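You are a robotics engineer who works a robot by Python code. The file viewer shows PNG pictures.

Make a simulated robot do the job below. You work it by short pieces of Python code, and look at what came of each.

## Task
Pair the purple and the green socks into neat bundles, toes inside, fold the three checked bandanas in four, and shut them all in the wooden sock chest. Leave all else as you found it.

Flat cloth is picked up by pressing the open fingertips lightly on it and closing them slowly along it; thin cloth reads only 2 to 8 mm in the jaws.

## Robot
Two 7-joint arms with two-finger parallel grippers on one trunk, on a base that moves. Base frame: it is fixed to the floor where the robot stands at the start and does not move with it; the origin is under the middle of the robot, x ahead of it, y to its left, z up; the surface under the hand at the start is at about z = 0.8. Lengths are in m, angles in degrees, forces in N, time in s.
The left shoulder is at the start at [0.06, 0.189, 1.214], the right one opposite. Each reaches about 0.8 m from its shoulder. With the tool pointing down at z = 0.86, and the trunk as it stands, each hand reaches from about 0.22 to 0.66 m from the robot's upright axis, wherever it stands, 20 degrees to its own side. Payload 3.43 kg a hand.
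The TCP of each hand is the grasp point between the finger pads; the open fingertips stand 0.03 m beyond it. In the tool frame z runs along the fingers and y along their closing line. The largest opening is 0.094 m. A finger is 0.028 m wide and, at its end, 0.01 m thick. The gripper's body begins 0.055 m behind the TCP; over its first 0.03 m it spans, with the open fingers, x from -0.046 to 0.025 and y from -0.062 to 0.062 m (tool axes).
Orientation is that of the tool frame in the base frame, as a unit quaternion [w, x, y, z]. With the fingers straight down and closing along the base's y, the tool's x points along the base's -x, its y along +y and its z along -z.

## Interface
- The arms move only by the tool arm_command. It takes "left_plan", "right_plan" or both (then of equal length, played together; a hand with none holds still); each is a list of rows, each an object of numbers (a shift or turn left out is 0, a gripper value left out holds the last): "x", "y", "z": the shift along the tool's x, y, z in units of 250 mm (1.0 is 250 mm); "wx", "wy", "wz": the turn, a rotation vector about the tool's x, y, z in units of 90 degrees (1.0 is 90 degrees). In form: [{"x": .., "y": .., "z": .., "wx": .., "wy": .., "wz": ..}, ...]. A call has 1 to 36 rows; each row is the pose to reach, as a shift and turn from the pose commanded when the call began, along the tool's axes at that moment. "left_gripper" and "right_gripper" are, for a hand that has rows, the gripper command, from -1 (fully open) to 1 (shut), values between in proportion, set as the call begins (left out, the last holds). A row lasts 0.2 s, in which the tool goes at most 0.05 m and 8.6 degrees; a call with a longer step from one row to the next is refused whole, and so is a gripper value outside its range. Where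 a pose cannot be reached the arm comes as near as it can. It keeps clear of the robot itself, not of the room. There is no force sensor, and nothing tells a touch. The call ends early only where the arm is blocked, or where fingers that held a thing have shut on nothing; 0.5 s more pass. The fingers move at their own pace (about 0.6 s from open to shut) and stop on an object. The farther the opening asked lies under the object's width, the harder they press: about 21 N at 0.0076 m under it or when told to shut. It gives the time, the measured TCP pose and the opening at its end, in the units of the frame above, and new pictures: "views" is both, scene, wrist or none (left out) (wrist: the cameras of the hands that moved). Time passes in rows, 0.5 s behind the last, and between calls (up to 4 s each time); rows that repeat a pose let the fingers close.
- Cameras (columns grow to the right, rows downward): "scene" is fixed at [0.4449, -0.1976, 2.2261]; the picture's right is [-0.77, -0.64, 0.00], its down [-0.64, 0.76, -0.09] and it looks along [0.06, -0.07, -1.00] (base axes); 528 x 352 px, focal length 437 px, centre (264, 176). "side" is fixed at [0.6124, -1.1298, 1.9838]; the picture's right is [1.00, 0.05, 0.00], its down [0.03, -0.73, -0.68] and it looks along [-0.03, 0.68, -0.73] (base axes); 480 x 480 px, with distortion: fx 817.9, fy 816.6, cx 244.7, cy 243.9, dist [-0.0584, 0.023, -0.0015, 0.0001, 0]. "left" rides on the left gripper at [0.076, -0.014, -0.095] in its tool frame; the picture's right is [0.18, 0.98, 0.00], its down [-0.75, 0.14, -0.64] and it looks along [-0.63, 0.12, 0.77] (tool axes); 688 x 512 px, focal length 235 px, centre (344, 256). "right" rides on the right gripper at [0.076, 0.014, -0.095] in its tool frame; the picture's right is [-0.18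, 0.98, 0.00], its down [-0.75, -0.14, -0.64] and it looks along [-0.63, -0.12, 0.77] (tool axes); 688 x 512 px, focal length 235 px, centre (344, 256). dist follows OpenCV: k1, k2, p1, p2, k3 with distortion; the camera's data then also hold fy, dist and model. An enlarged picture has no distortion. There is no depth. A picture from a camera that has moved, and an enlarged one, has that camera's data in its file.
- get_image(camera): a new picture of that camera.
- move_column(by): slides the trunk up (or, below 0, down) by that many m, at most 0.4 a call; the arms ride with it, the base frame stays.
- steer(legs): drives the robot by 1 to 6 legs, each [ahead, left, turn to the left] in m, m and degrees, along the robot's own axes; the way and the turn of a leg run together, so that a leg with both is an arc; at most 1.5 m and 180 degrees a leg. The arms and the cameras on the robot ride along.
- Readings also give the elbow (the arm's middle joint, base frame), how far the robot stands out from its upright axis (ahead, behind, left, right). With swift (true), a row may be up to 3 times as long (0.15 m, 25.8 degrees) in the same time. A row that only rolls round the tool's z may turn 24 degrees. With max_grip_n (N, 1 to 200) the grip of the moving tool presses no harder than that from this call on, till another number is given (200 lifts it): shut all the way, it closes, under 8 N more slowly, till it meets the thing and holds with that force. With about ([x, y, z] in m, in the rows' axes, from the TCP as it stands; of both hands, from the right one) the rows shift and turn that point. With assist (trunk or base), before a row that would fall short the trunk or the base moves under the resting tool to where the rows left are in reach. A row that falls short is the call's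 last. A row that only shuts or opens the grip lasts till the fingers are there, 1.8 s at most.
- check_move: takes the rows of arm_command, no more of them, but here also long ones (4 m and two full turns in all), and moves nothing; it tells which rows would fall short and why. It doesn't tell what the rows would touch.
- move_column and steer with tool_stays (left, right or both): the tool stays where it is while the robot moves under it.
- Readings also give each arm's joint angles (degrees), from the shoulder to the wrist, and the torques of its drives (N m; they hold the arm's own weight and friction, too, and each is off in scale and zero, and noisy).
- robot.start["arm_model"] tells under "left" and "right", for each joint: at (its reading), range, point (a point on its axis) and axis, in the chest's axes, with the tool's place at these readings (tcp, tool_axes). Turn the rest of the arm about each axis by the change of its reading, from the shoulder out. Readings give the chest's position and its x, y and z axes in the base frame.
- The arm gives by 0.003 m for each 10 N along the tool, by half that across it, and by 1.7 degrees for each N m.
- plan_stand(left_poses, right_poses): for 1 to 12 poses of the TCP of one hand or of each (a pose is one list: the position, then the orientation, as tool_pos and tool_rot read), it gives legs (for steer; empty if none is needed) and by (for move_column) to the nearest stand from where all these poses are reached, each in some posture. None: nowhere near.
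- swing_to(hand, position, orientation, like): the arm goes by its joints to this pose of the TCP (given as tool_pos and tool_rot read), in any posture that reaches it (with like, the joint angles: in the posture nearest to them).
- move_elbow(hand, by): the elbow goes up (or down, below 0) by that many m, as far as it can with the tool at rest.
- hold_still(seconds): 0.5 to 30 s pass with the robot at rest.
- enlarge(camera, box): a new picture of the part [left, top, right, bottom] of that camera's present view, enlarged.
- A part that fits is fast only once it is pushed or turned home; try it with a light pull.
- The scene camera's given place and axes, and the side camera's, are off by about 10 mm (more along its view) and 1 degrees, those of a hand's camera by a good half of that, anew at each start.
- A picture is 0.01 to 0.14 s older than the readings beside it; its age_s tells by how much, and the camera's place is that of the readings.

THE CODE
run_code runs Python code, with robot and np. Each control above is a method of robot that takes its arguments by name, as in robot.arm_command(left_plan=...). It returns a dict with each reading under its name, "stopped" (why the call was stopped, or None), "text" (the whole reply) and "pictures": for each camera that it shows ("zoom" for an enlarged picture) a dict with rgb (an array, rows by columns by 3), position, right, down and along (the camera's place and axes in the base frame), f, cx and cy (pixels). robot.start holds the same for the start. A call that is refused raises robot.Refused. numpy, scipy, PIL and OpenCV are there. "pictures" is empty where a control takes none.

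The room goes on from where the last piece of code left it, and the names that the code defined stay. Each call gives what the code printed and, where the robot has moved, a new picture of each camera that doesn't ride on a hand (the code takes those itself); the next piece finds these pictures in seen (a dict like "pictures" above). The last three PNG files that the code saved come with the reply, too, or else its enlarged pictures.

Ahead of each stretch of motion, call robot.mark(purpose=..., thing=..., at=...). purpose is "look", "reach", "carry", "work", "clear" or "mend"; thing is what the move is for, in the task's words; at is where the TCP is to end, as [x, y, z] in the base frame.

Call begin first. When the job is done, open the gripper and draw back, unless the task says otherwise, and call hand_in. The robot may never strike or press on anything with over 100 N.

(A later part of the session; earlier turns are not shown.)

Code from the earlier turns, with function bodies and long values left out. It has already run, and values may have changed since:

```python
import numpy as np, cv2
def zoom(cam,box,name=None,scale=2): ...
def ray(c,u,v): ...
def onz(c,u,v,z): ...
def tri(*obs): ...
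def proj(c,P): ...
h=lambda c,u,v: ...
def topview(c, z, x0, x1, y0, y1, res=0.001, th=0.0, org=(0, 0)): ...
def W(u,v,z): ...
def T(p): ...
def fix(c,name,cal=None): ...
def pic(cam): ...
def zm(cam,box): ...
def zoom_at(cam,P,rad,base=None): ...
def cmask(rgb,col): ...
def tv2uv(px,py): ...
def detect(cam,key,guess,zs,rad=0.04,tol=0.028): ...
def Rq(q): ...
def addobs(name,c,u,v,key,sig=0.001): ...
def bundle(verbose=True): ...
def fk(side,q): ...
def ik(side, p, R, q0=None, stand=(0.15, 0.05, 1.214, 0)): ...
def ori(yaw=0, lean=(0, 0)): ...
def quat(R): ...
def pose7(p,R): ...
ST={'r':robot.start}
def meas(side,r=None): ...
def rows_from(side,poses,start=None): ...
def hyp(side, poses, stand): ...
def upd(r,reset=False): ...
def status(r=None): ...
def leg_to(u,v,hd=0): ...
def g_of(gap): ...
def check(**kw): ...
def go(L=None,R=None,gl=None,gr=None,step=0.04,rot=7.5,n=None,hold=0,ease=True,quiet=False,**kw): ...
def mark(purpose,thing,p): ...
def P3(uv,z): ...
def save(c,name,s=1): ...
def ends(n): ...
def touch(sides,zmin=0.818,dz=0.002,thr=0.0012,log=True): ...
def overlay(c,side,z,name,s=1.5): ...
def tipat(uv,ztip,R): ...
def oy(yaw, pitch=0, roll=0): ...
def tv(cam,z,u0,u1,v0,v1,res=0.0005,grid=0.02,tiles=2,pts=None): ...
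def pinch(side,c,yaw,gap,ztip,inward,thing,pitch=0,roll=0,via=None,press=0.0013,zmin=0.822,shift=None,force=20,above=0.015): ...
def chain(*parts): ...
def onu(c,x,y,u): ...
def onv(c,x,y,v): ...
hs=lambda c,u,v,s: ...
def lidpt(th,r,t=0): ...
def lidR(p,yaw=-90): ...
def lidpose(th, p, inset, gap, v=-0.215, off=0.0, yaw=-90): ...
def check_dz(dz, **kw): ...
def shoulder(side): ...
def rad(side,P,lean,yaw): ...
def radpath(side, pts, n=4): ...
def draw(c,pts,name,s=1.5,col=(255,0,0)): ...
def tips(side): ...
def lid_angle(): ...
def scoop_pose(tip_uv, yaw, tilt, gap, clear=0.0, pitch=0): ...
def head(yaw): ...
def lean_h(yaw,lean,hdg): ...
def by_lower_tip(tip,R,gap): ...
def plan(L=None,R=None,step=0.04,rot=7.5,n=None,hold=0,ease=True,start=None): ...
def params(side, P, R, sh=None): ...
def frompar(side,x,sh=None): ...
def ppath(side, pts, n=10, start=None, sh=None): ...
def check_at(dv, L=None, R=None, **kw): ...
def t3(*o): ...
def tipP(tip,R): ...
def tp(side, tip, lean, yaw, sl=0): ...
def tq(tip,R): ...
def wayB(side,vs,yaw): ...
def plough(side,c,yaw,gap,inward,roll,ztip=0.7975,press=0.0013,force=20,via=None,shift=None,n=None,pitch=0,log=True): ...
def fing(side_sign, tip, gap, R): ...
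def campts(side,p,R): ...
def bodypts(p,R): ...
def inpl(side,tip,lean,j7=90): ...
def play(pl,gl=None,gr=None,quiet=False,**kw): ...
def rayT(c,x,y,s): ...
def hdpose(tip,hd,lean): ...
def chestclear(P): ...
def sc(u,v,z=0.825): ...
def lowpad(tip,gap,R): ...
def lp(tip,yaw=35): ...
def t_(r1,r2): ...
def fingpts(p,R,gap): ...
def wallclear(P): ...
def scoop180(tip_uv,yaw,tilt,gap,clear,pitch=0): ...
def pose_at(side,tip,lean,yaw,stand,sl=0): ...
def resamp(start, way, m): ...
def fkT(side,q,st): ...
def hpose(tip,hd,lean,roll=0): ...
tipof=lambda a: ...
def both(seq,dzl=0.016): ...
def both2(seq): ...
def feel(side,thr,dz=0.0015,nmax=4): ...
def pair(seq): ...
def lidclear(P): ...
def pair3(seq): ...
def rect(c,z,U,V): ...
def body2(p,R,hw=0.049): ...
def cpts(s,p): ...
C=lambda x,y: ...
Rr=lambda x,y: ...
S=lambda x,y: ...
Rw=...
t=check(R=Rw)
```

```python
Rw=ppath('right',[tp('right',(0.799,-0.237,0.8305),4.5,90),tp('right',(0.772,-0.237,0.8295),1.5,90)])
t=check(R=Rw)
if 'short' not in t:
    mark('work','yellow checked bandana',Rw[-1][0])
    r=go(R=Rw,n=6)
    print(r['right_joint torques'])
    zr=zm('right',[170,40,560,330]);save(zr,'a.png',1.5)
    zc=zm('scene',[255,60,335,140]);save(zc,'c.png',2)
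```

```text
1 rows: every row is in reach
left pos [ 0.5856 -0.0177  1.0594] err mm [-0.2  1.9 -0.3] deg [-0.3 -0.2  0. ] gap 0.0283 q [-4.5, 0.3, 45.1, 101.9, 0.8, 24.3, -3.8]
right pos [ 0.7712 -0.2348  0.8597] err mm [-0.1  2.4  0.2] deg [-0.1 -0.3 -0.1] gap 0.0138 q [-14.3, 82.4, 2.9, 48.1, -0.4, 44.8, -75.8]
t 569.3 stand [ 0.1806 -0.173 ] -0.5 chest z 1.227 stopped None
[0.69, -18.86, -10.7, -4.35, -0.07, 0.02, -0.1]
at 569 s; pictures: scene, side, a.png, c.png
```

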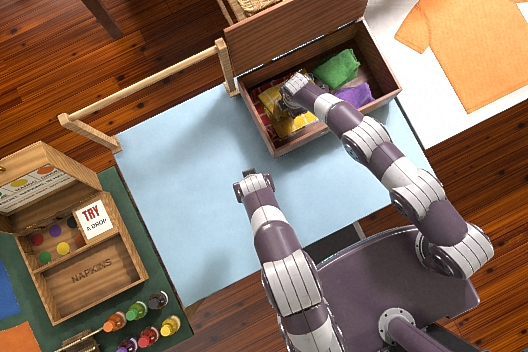

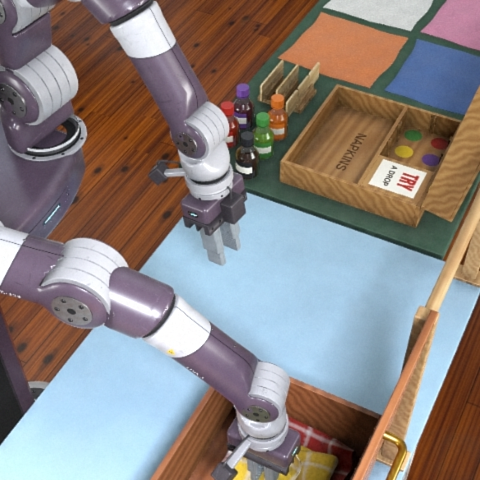

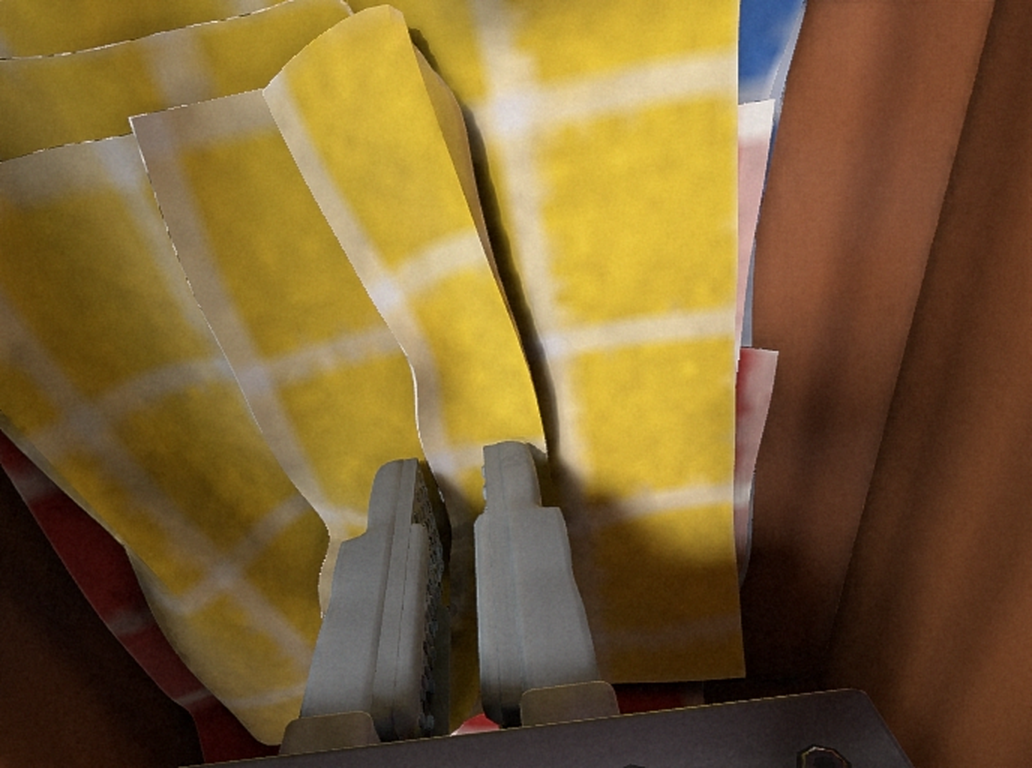

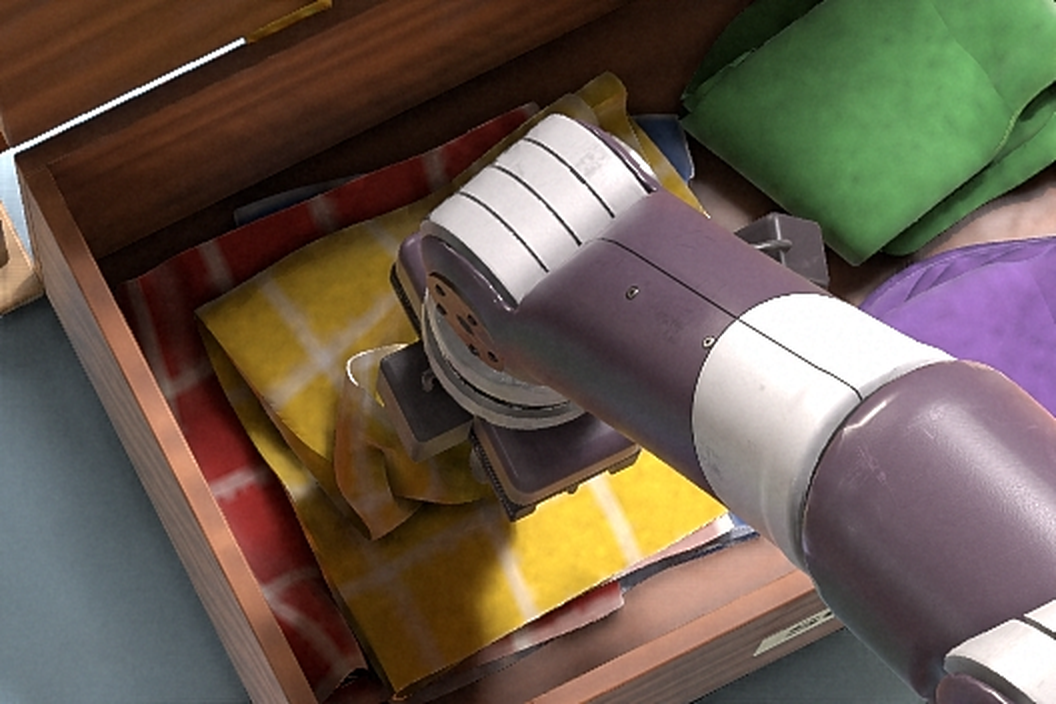

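```python
Rw=ppath('right',[tp('right',(0.769,-0.238,0.85),2,90),tp('right',(0.778,-0.265,0.872),4,90),tp('right',(0.797,-0.303,0.872),5,90)])
t=check(R=Rw)
if 'short' not in t:
    mark('reach','yellow checked bandana',Rw[-1][0])
    r=go(R=Rw,n=7)
    zr=zm('right',[190,100,520,340]);save(zr,'a.png',1.6)
    z2=zm('side',[225,385,365,480]);save(z2,'b.png',2.0)
    zc=zm('scene',[255,60,335,140]);save(zc,'c.png',2)
```

```text
3 rows: every row is in reach
left pos [ 0.5857 -0.0182  1.0594] err mm [-0.1  1.4 -0.3] deg [-0.3 -0.2  0. ] gap 0.0283 q [-4.5, 0.3, 45.1, 102.0, 0.9, 24.3, -3.8]
right pos [ 0.7949 -0.3013  0.9029] err mm [0.5 1.9 1. ] deg [-0.2  0.2 -0. ] gap 0.0138 q [-7.1, 75.0, 4.1, 52.9, -0.2, 43.2, -83.2]
t 571.0 stand [ 0.1806 -0.173 ] -0.5 chest z 1.227 stopped None
at 571 s; pictures: scene, side, a.png, b.png, c.png
```

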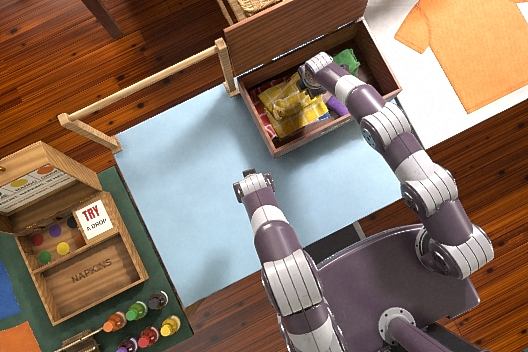

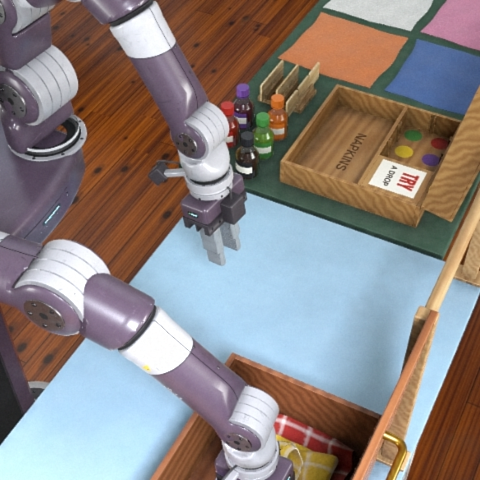

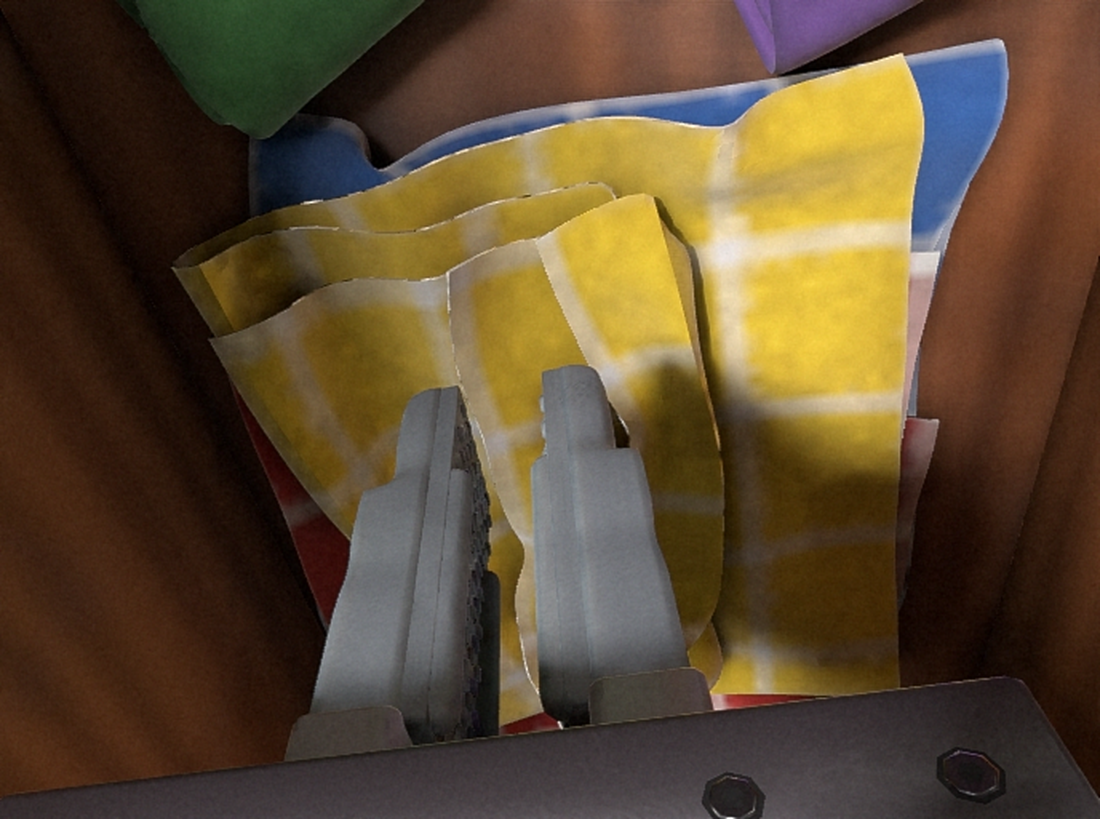

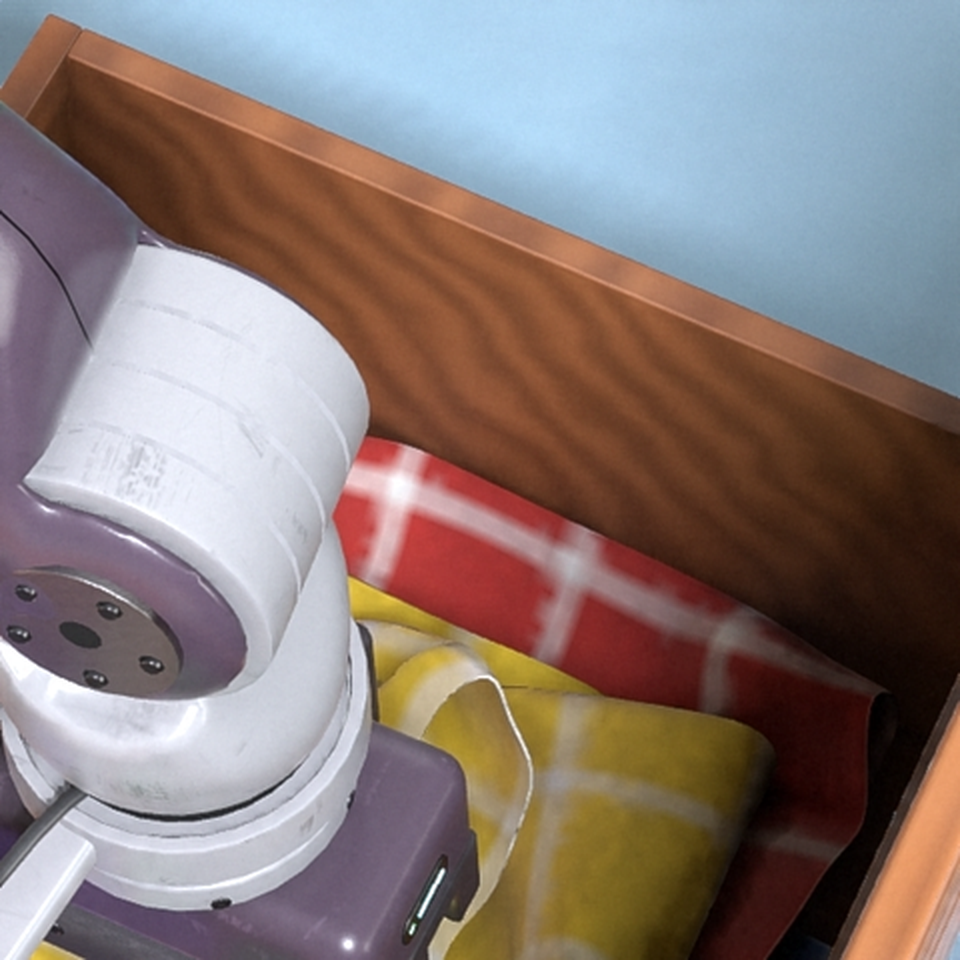

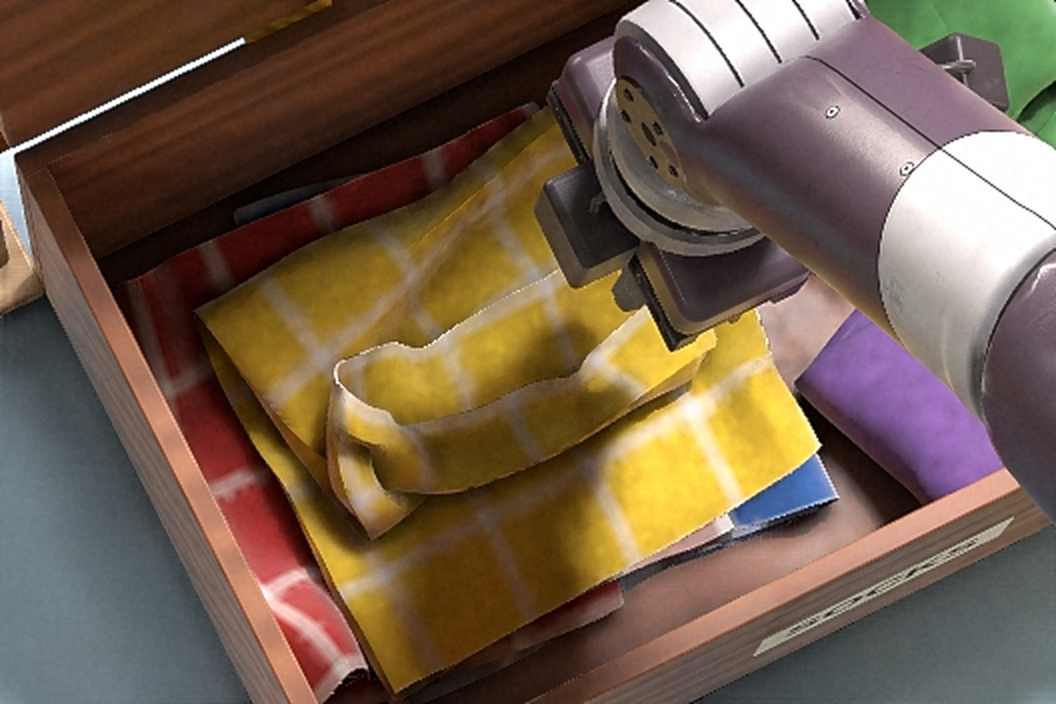

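```python
C=lambda x,y:hs(zc,x,y,2);Rr=lambda x,y:hs(zr,x,y,1.6);S=lambda x,y:hs(z2,x,y,2)
for nm,(x,y) in dict(farcorner=(450,272),nearcorner=(537,238),nearcrestR=(652,196),innercrest=(612,188),crest2=(690,260),crest3=(720,450),farC=(485,445),farB=(522,545),nearC=(590,360)).items():
    print(nm,[T(onz(*Rr(x,y),z)).round(3)[:2].tolist() for z in (0.83,0.84,0.85)])
print('corner',t3(C(336,372),S(490,677)))
print('farC',t3(C(553,272),Rr(485,445)))
print('nearcrestR',t3(C(715,335),Rr(652,196)))
```

```text
farcorner [[0.814, -0.318], [0.811, -0.322], [0.809, -0.326]]
nearcorner [[0.793, -0.322], [0.792, -0.326], [0.791, -0.33]]
nearcrestR [[0.768, -0.327], [0.768, -0.33], [0.769, -0.334]]
innercrest [[0.776, -0.33], [0.776, -0.333], [0.776, -0.336]]
crest2 [[0.761, -0.312], [0.762, -0.316], [0.762, -0.321]]
crest3 [[0.756, -0.261], [0.757, -0.268], [0.758, -0.275]]
farC [[0.816, -0.271], [0.813, -0.278], [0.811, -0.284]]
farB [[0.813, -0.235], [0.81, -0.244], [0.808, -0.253]]
nearC [[0.786, -0.292], [0.785, -0.297], [0.784, -0.302]]
corner (array([ 0.8062, -0.1922,  0.8741]), array([2.1, 2.1]))
farC (array([ 0.8122, -0.2821,  0.8468]), array([0.5, 0.5]))
nearcrestR (array([ 0.7684, -0.3277,  0.8325]), array([0.3, 0.3]))
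at 571 s; pictures: none, as the robot has not moved
```

```python
Rw=ppath('right',[tp('right',(0.799,-0.308,0.845),4,90),tp('right',(0.798,-0.309,0.8255),3,90)])
t=check(R=Rw)
if 'short' not in t:
    mark('reach','yellow checked bandana',Rw[-1][0])
    r=go(R=Rw,gr=0.0,n=6,quiet=True)
    Rw=ppath('right',[tp('right',(0.755,-0.314,0.824),0,90)])
    t=check(R=Rw)
    if 'short' not in t:
        mark('work','yellow checked bandana',Rw[-1][0])
        r=go(R=Rw,n=6)
    zr=zm('right',[140,60,540,340]);save(zr,'a.png',1.6)
    zc=zm('scene',[255,60,335,140]);save(zc,'c.png',2)
```

```text
2 rows: every row is in reach
4 rows: every row is in reach
left pos [ 0.5855 -0.0179  1.0595] err mm [-0.3  1.7 -0.2] deg [-0.3 -0.2  0. ] gap 0.0283 q [-4.5, 0.3, 45.1, 101.9, 0.9, 24.3, -3.8]
right pos [ 0.7547 -0.312   0.8541] err mm [-0.3  2.   0.1] deg [-0.1 -0.4  0. ] gap 0.0 q [-6.4, 76.0, 8.3, 56.1, -0.2, 39.1, -83.9]
t 574.0 stand [ 0.1806 -0.173 ] -0.5 chest z 1.2269 stopped None
at 574 s; pictures: scene, side, a.png, c.png
```

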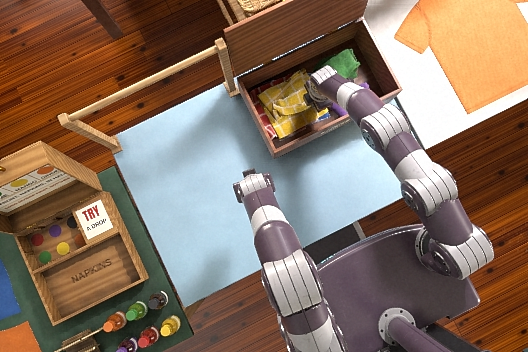

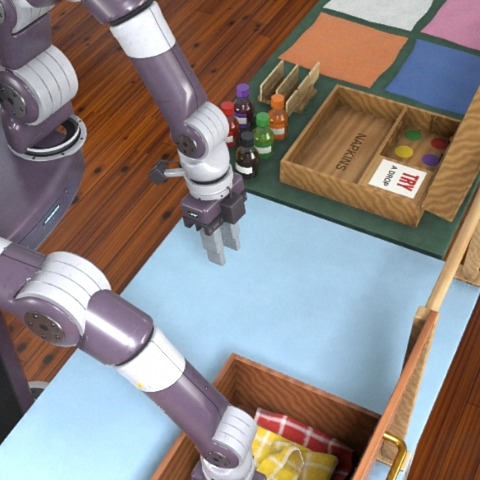

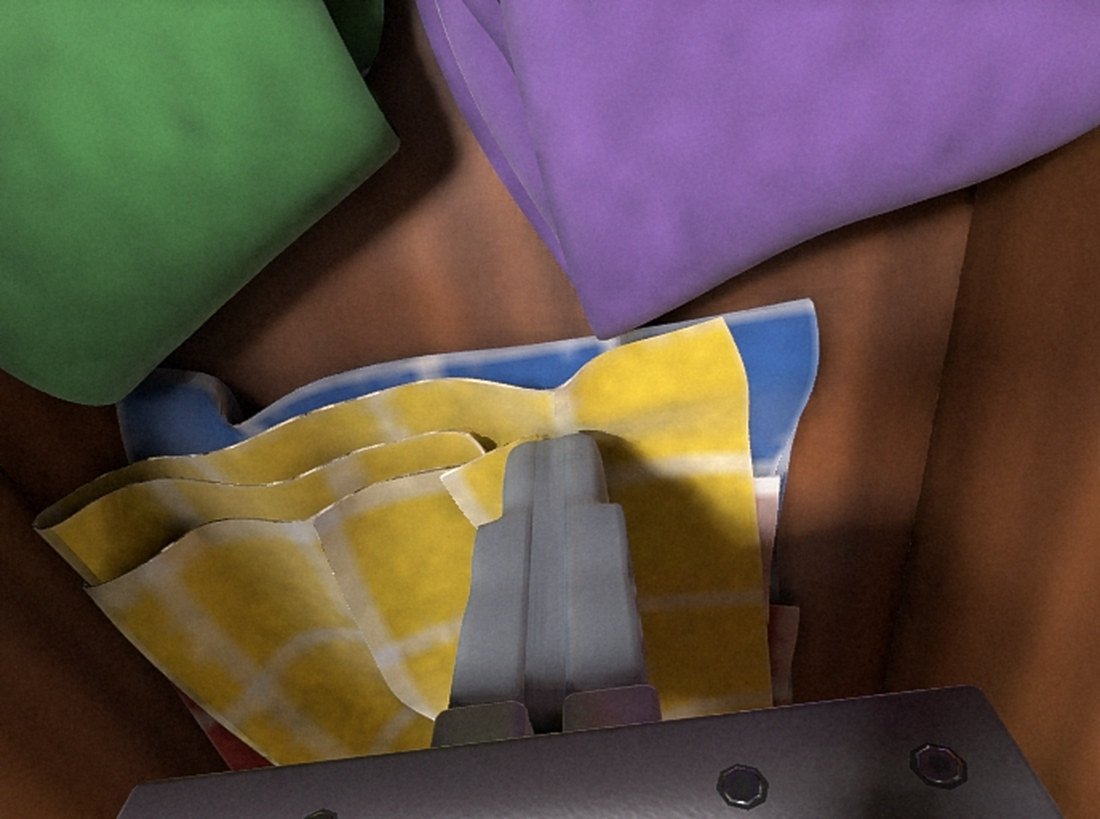

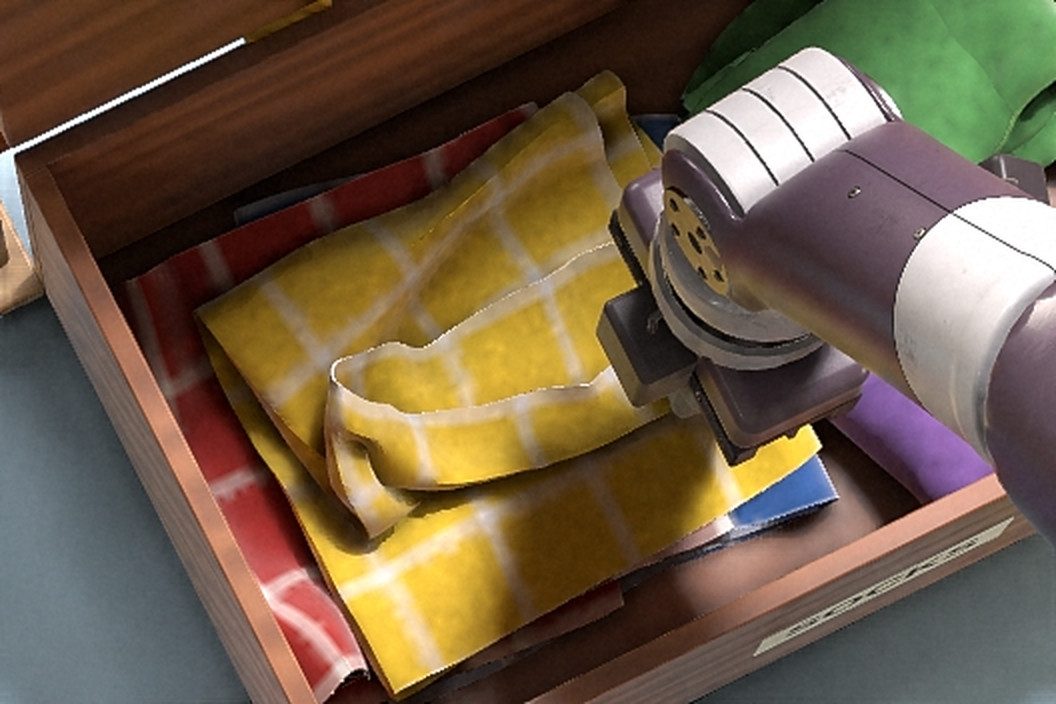

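```python
Rw=ppath('right',[tp('right',(0.752,-0.314,0.85),1,90),tp('right',(0.79,-0.28,0.895),9,90),tp('right',(0.835,-0.225,0.90),16,90),tp('right',(0.848,-0.208,0.878),18,90)])
t=check(R=Rw)
if 'short' not in t:
    mark('reach','yellow checked bandana',Rw[-1][0])
    r=go(R=Rw,n=10)
    zr=zm('right',[290,40,620,340]);save(zr,'a.png',1.6)
    z2=zm('side',[225,385,365,480]);save(z2,'b.png',2.0)
    zc=zm('scene',[255,60,335,140]);save(zc,'c.png',2)
```

```text
6 rows: every row is in reach
left pos [ 0.5856 -0.0177  1.0594] err mm [-0.2  1.9 -0.3] deg [-0.3 -0.2  0. ] gap 0.0283 q [-4.5, 0.3, 45.1, 102.0, 0.8, 24.3, -3.8]
right pos [ 0.8387 -0.2083  0.9072] err mm [-0.3  2.   0.7] deg [-0.4  0.2 -0.2] gap 0.0 q [-15.2, 80.1, 2.9, 44.2, -0.8, 35.0, -74.5]
t 577.0 stand [ 0.1806 -0.173 ] -0.5 chest z 1.227 stopped None
at 577 s; pictures: scene, side, a.png, b.png, c.png
```

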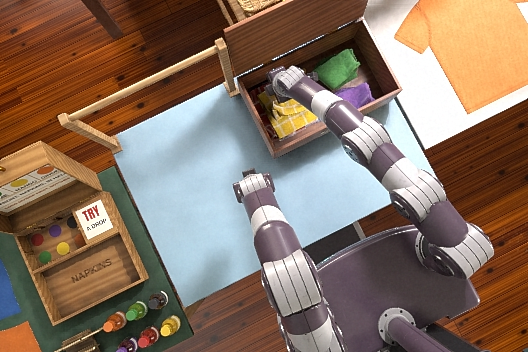

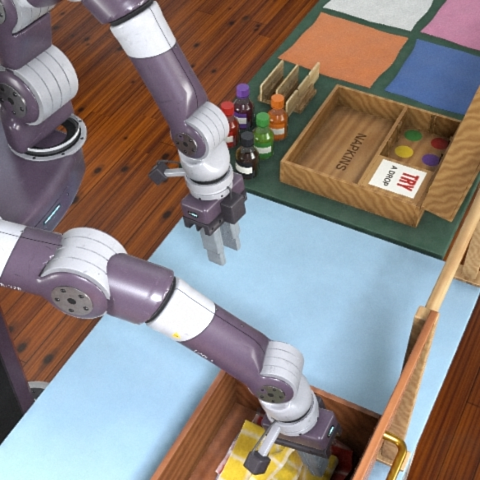

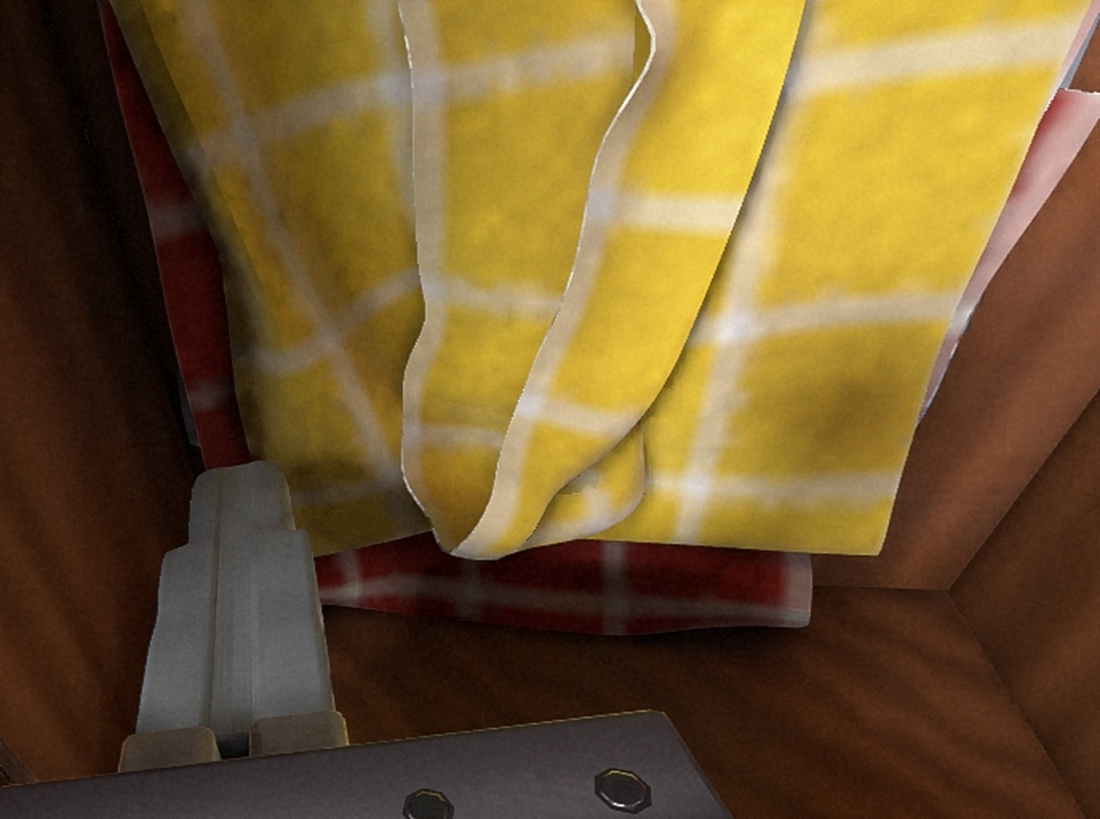

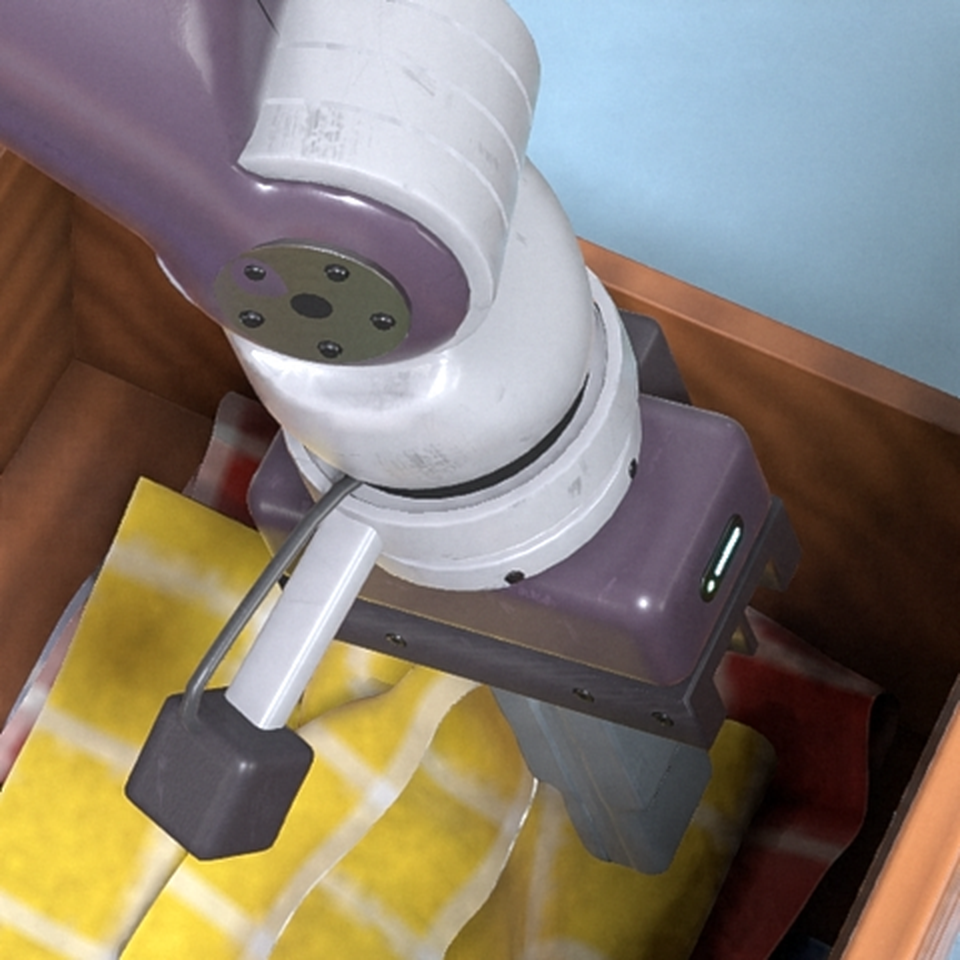

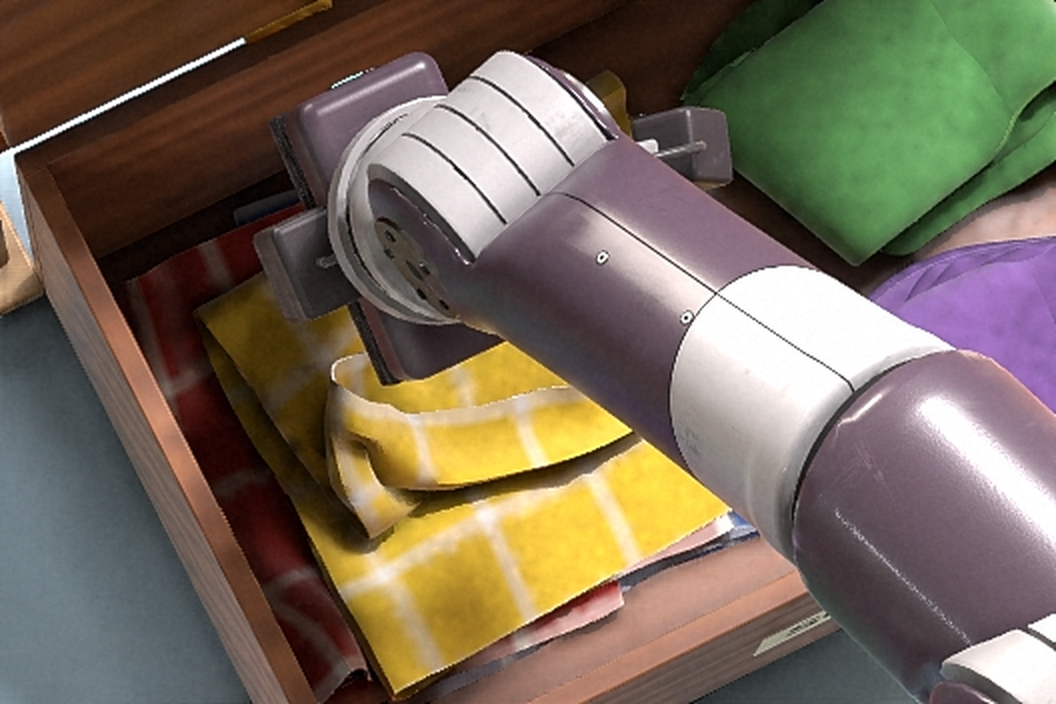

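```python
C=lambda x,y:hs(zc,x,y,2);Rr=lambda x,y:hs(zr,x,y,1.6);S=lambda x,y:hs(z2,x,y,2)
print('corner',t3(C(332,372),Rr(452,553)))
print('farA',t3(Rr(403,432),S(527,810)))
print('far kink',t3(Rr(424,310),S(455,935)))
print('far bend',t3(Rr(403,475),S(535,780)))
print('nearA',t3(C(420,420),Rr(528,405),S(378,793)))
print('nearB',t3(C(522,402),Rr(600,208),S(292,928)))
print('belly',t3(C(372,535),Rr(640,505)))
print('surface',t3(C(322,357),Rr(395,478)))
# edge of the far hem by epipolar search
for p in [(403,400),(403,432),(403,470),(425,510)]:
    o,d=rayT(zr,*p,1.6)
    print(p,[((o+d*(z-o[2])/d[2]).round(3).tolist(),(proj(z2,W(*(o+d*(z-o[2])/d[2])))*2).round(0).tolist()) for z in (0.845,0.855,0.865)])
```

```text
corner (array([ 0.806 , -0.1902,  0.8739]), array([2.7, 2.7]))
farA (array([ 0.8184, -0.2004,  0.8367]), array([0.3, 0.3]))
far kink (array([ 0.8139, -0.2269,  0.8214]), array([0.4, 0.4]))
far bend (array([ 0.818 , -0.1969,  0.8485]), array([1.7, 1.7]))
nearA (array([ 0.7876, -0.214 ,  0.8444]), array([2. , 2.2, 1.4]))
nearB (array([ 0.7799, -0.2502,  0.8358]), array([3.6, 1.5, 4.3]))
belly (array([ 0.7579, -0.18  ,  0.8397]), array([1.7, 1.7]))
surface (array([ 0.8207, -0.193 ,  0.8471]), array([1., 1.]))
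(403, 400) [([0.817, -0.215, 0.845], [495.0, 843.0]), ([0.816, -0.22, 0.855], [480.0, 840.0]), ([0.814, -0.226, 0.865], [465.0, 837.0])]
(403, 432) [([0.817, -0.206, 0.845], [513.0, 811.0]), ([0.816, -0.212, 0.855], [497.0, 809.0]), ([0.815, -0.218, 0.865], [481.0, 808.0])]
(403, 470) [([0.818, -0.194, 0.845], [537.0, 769.0]), ([0.816, -0.201, 0.855], [520.0, 770.0]), ([0.815, -0.208, 0.865], [502.0, 771.0])]
(425, 510) [([0.812, -0.181, 0.845], [540.0, 710.0]), ([0.811, -0.189, 0.855], [522.0, 715.0]), ([0.81, -0.197, 0.865], [505.0, 720.0])]
at 577 s; pictures: none, as the robot has not moved
```

```python
Rw=ppath('right',[tp('right',(0.840,-0.199,0.852),16,90),tp('right',(0.812,-0.197,0.846),10.5,90),tp('right',(0.782,-0.195,0.841),4.5,90),tp('right',(0.755,-0.193,0.839),0,90)])
t=check(R=Rw)
print([(float(wallclear(body2(*p,0.05))),float(wallclear(cpts('right',p)))) for p in Rw[9::10]])
if 'short' not in t:
    mark('work','yellow checked bandana',Rw[-1][0])
    r=go(R=Rw,n=11)
    zr=zm('right',[200,30,560,340]);save(zr,'a.png',1.6)
    z2=zm('side',[205,385,345,480]);save(z2,'b.png',2.0)
    zc=zm('scene',[255,60,335,140]);save(zc,'c.png',2)
```

```text
4 rows: every row is in reach
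[(0.033, 0.089), (0.029, 0.094), (0.025, 0.075), (0.021, 0.059)]
left pos [ 0.5857 -0.0175  1.0594] err mm [-0.2  2.1 -0.3] deg [-0.4 -0.2  0. ] gap 0.0283 q [-4.5, 0.3, 45.1, 101.9, 0.8, 24.3, -3.8]
right pos [ 0.7546 -0.1909  0.8696] err mm [-0.4  2.1  0.6] deg [-0.1 -0.1  0.2] gap 0.0 q [-19.2, 80.7, 4.2, 47.3, -0.2, 47.5, -71.2]
t 579.6 stand [ 0.1806 -0.173 ] -0.5 chest z 1.227 stopped None
at 580 s; pictures: scene, side, a.png, b.png, c.png
```

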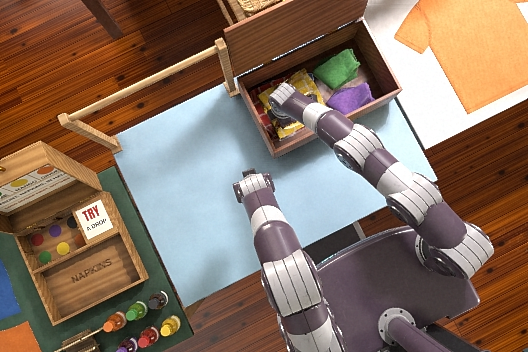

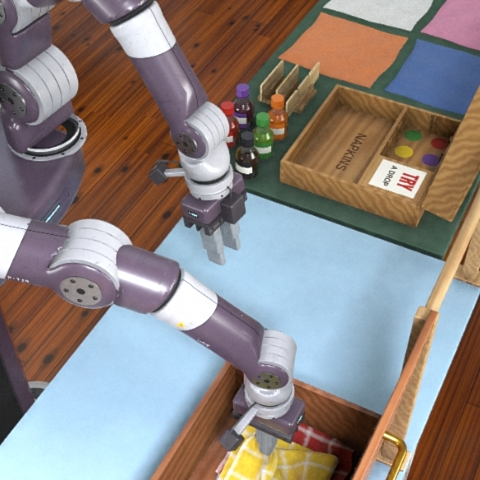

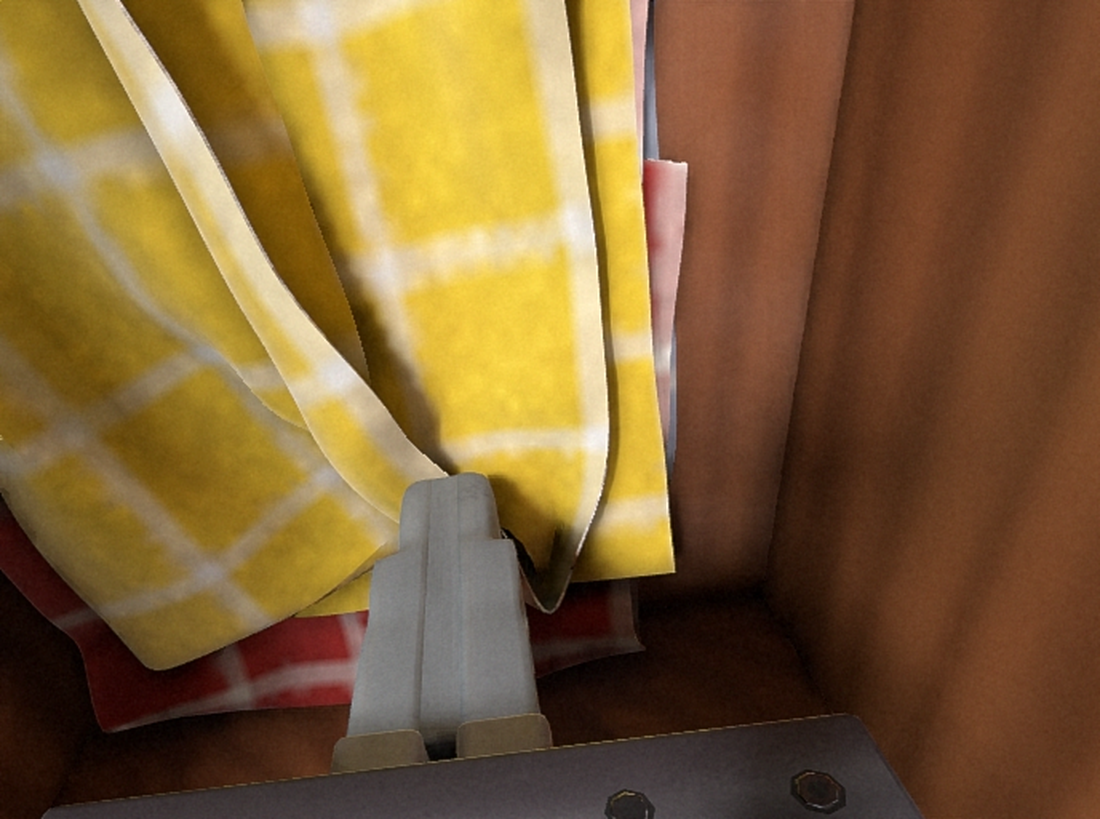

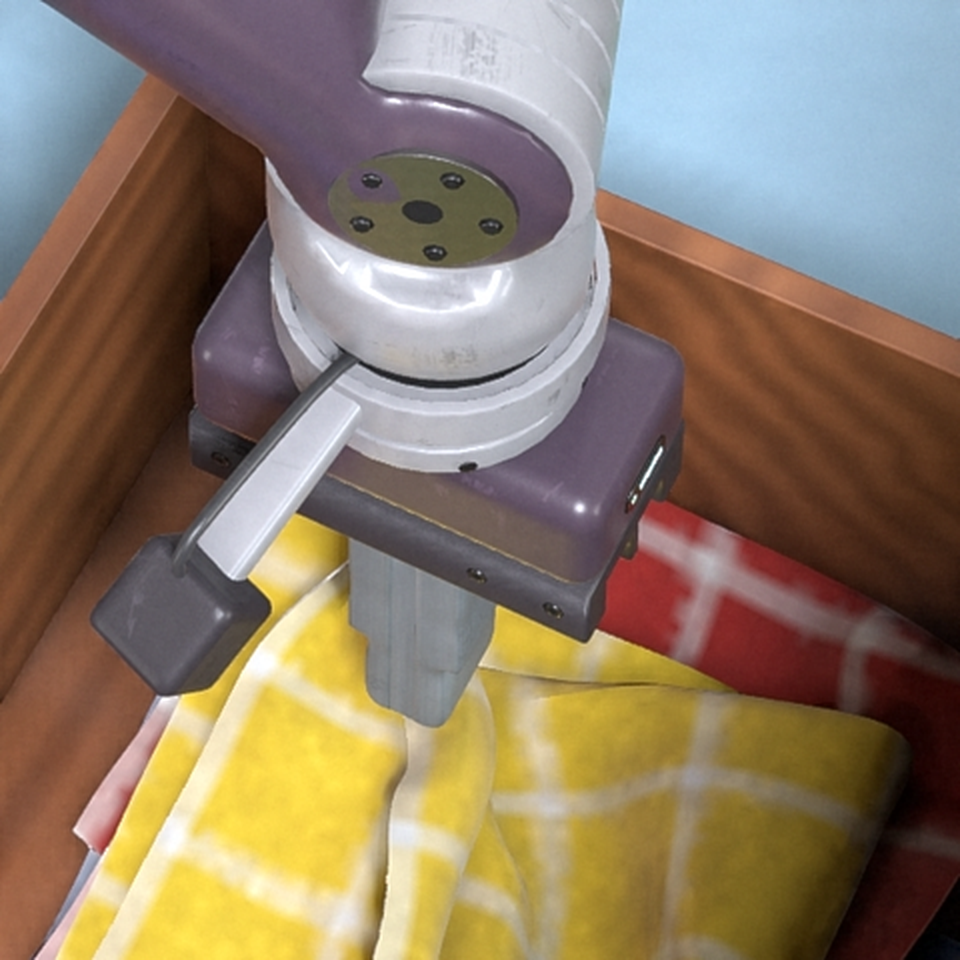

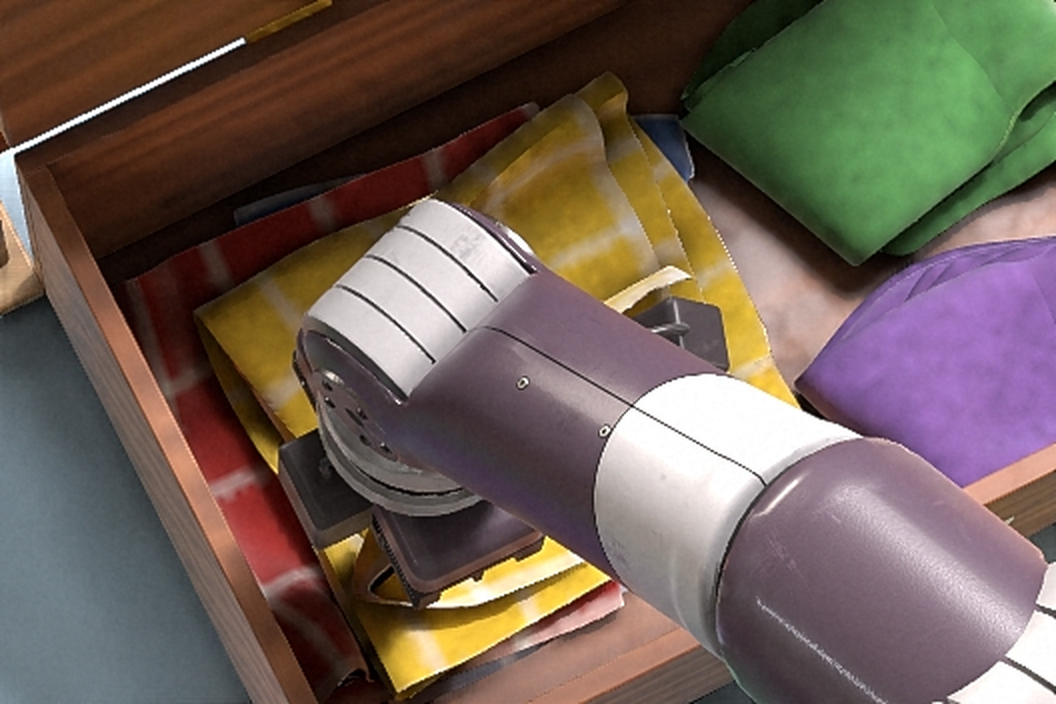

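```python
Rw=ppath('right',[tp('right',(0.745,-0.193,0.834),-1.5,90),tp('right',(0.722,-0.193,0.831),-4,90)])
t=check(R=Rw)
print([(float(wallclear(body2(*p,0.05))),float(wallclear(cpts('right',p))),float(wallclear(fingpts(*p,0.0)))) for p in Rw[9::10]])
if 'short' not in t:
    mark('work','yellow checked bandana',Rw[-1][0])
    r=go(R=Rw,n=6)
    zr=zm('right',[130,0,520,340]);save(zr,'a.png',1.6)
    z2=zm('side',[205,385,345,480]);save(z2,'b.png',2.0)
    zc=zm('scene',[255,60,335,140]);save(zc,'c.png',2)
```

```text
1 rows: every row is in reach
[(0.02, 0.051, 0.051), (0.012, 0.034, 0.032)]
left pos [ 0.5857 -0.0175  1.0594] err mm [-0.2  2.1 -0.3] deg [-0.4 -0.2  0. ] gap 0.0283 q [-4.5, 0.3, 45.1, 101.9, 0.9, 24.3, -3.8]
right pos [ 0.7233 -0.1906  0.8604] err mm [-0.6  1.7 -0.5] deg [-0.2 -0.2  0.1] gap 0.0 q [-20.3, 77.8, 7.0, 52.2, -0.3, 46.7, -70.0]
t 581.9 stand [ 0.1806 -0.173 ] -0.5 chest z 1.227 stopped None
at 582 s; pictures: scene, side, a.png, b.png, c.png
```

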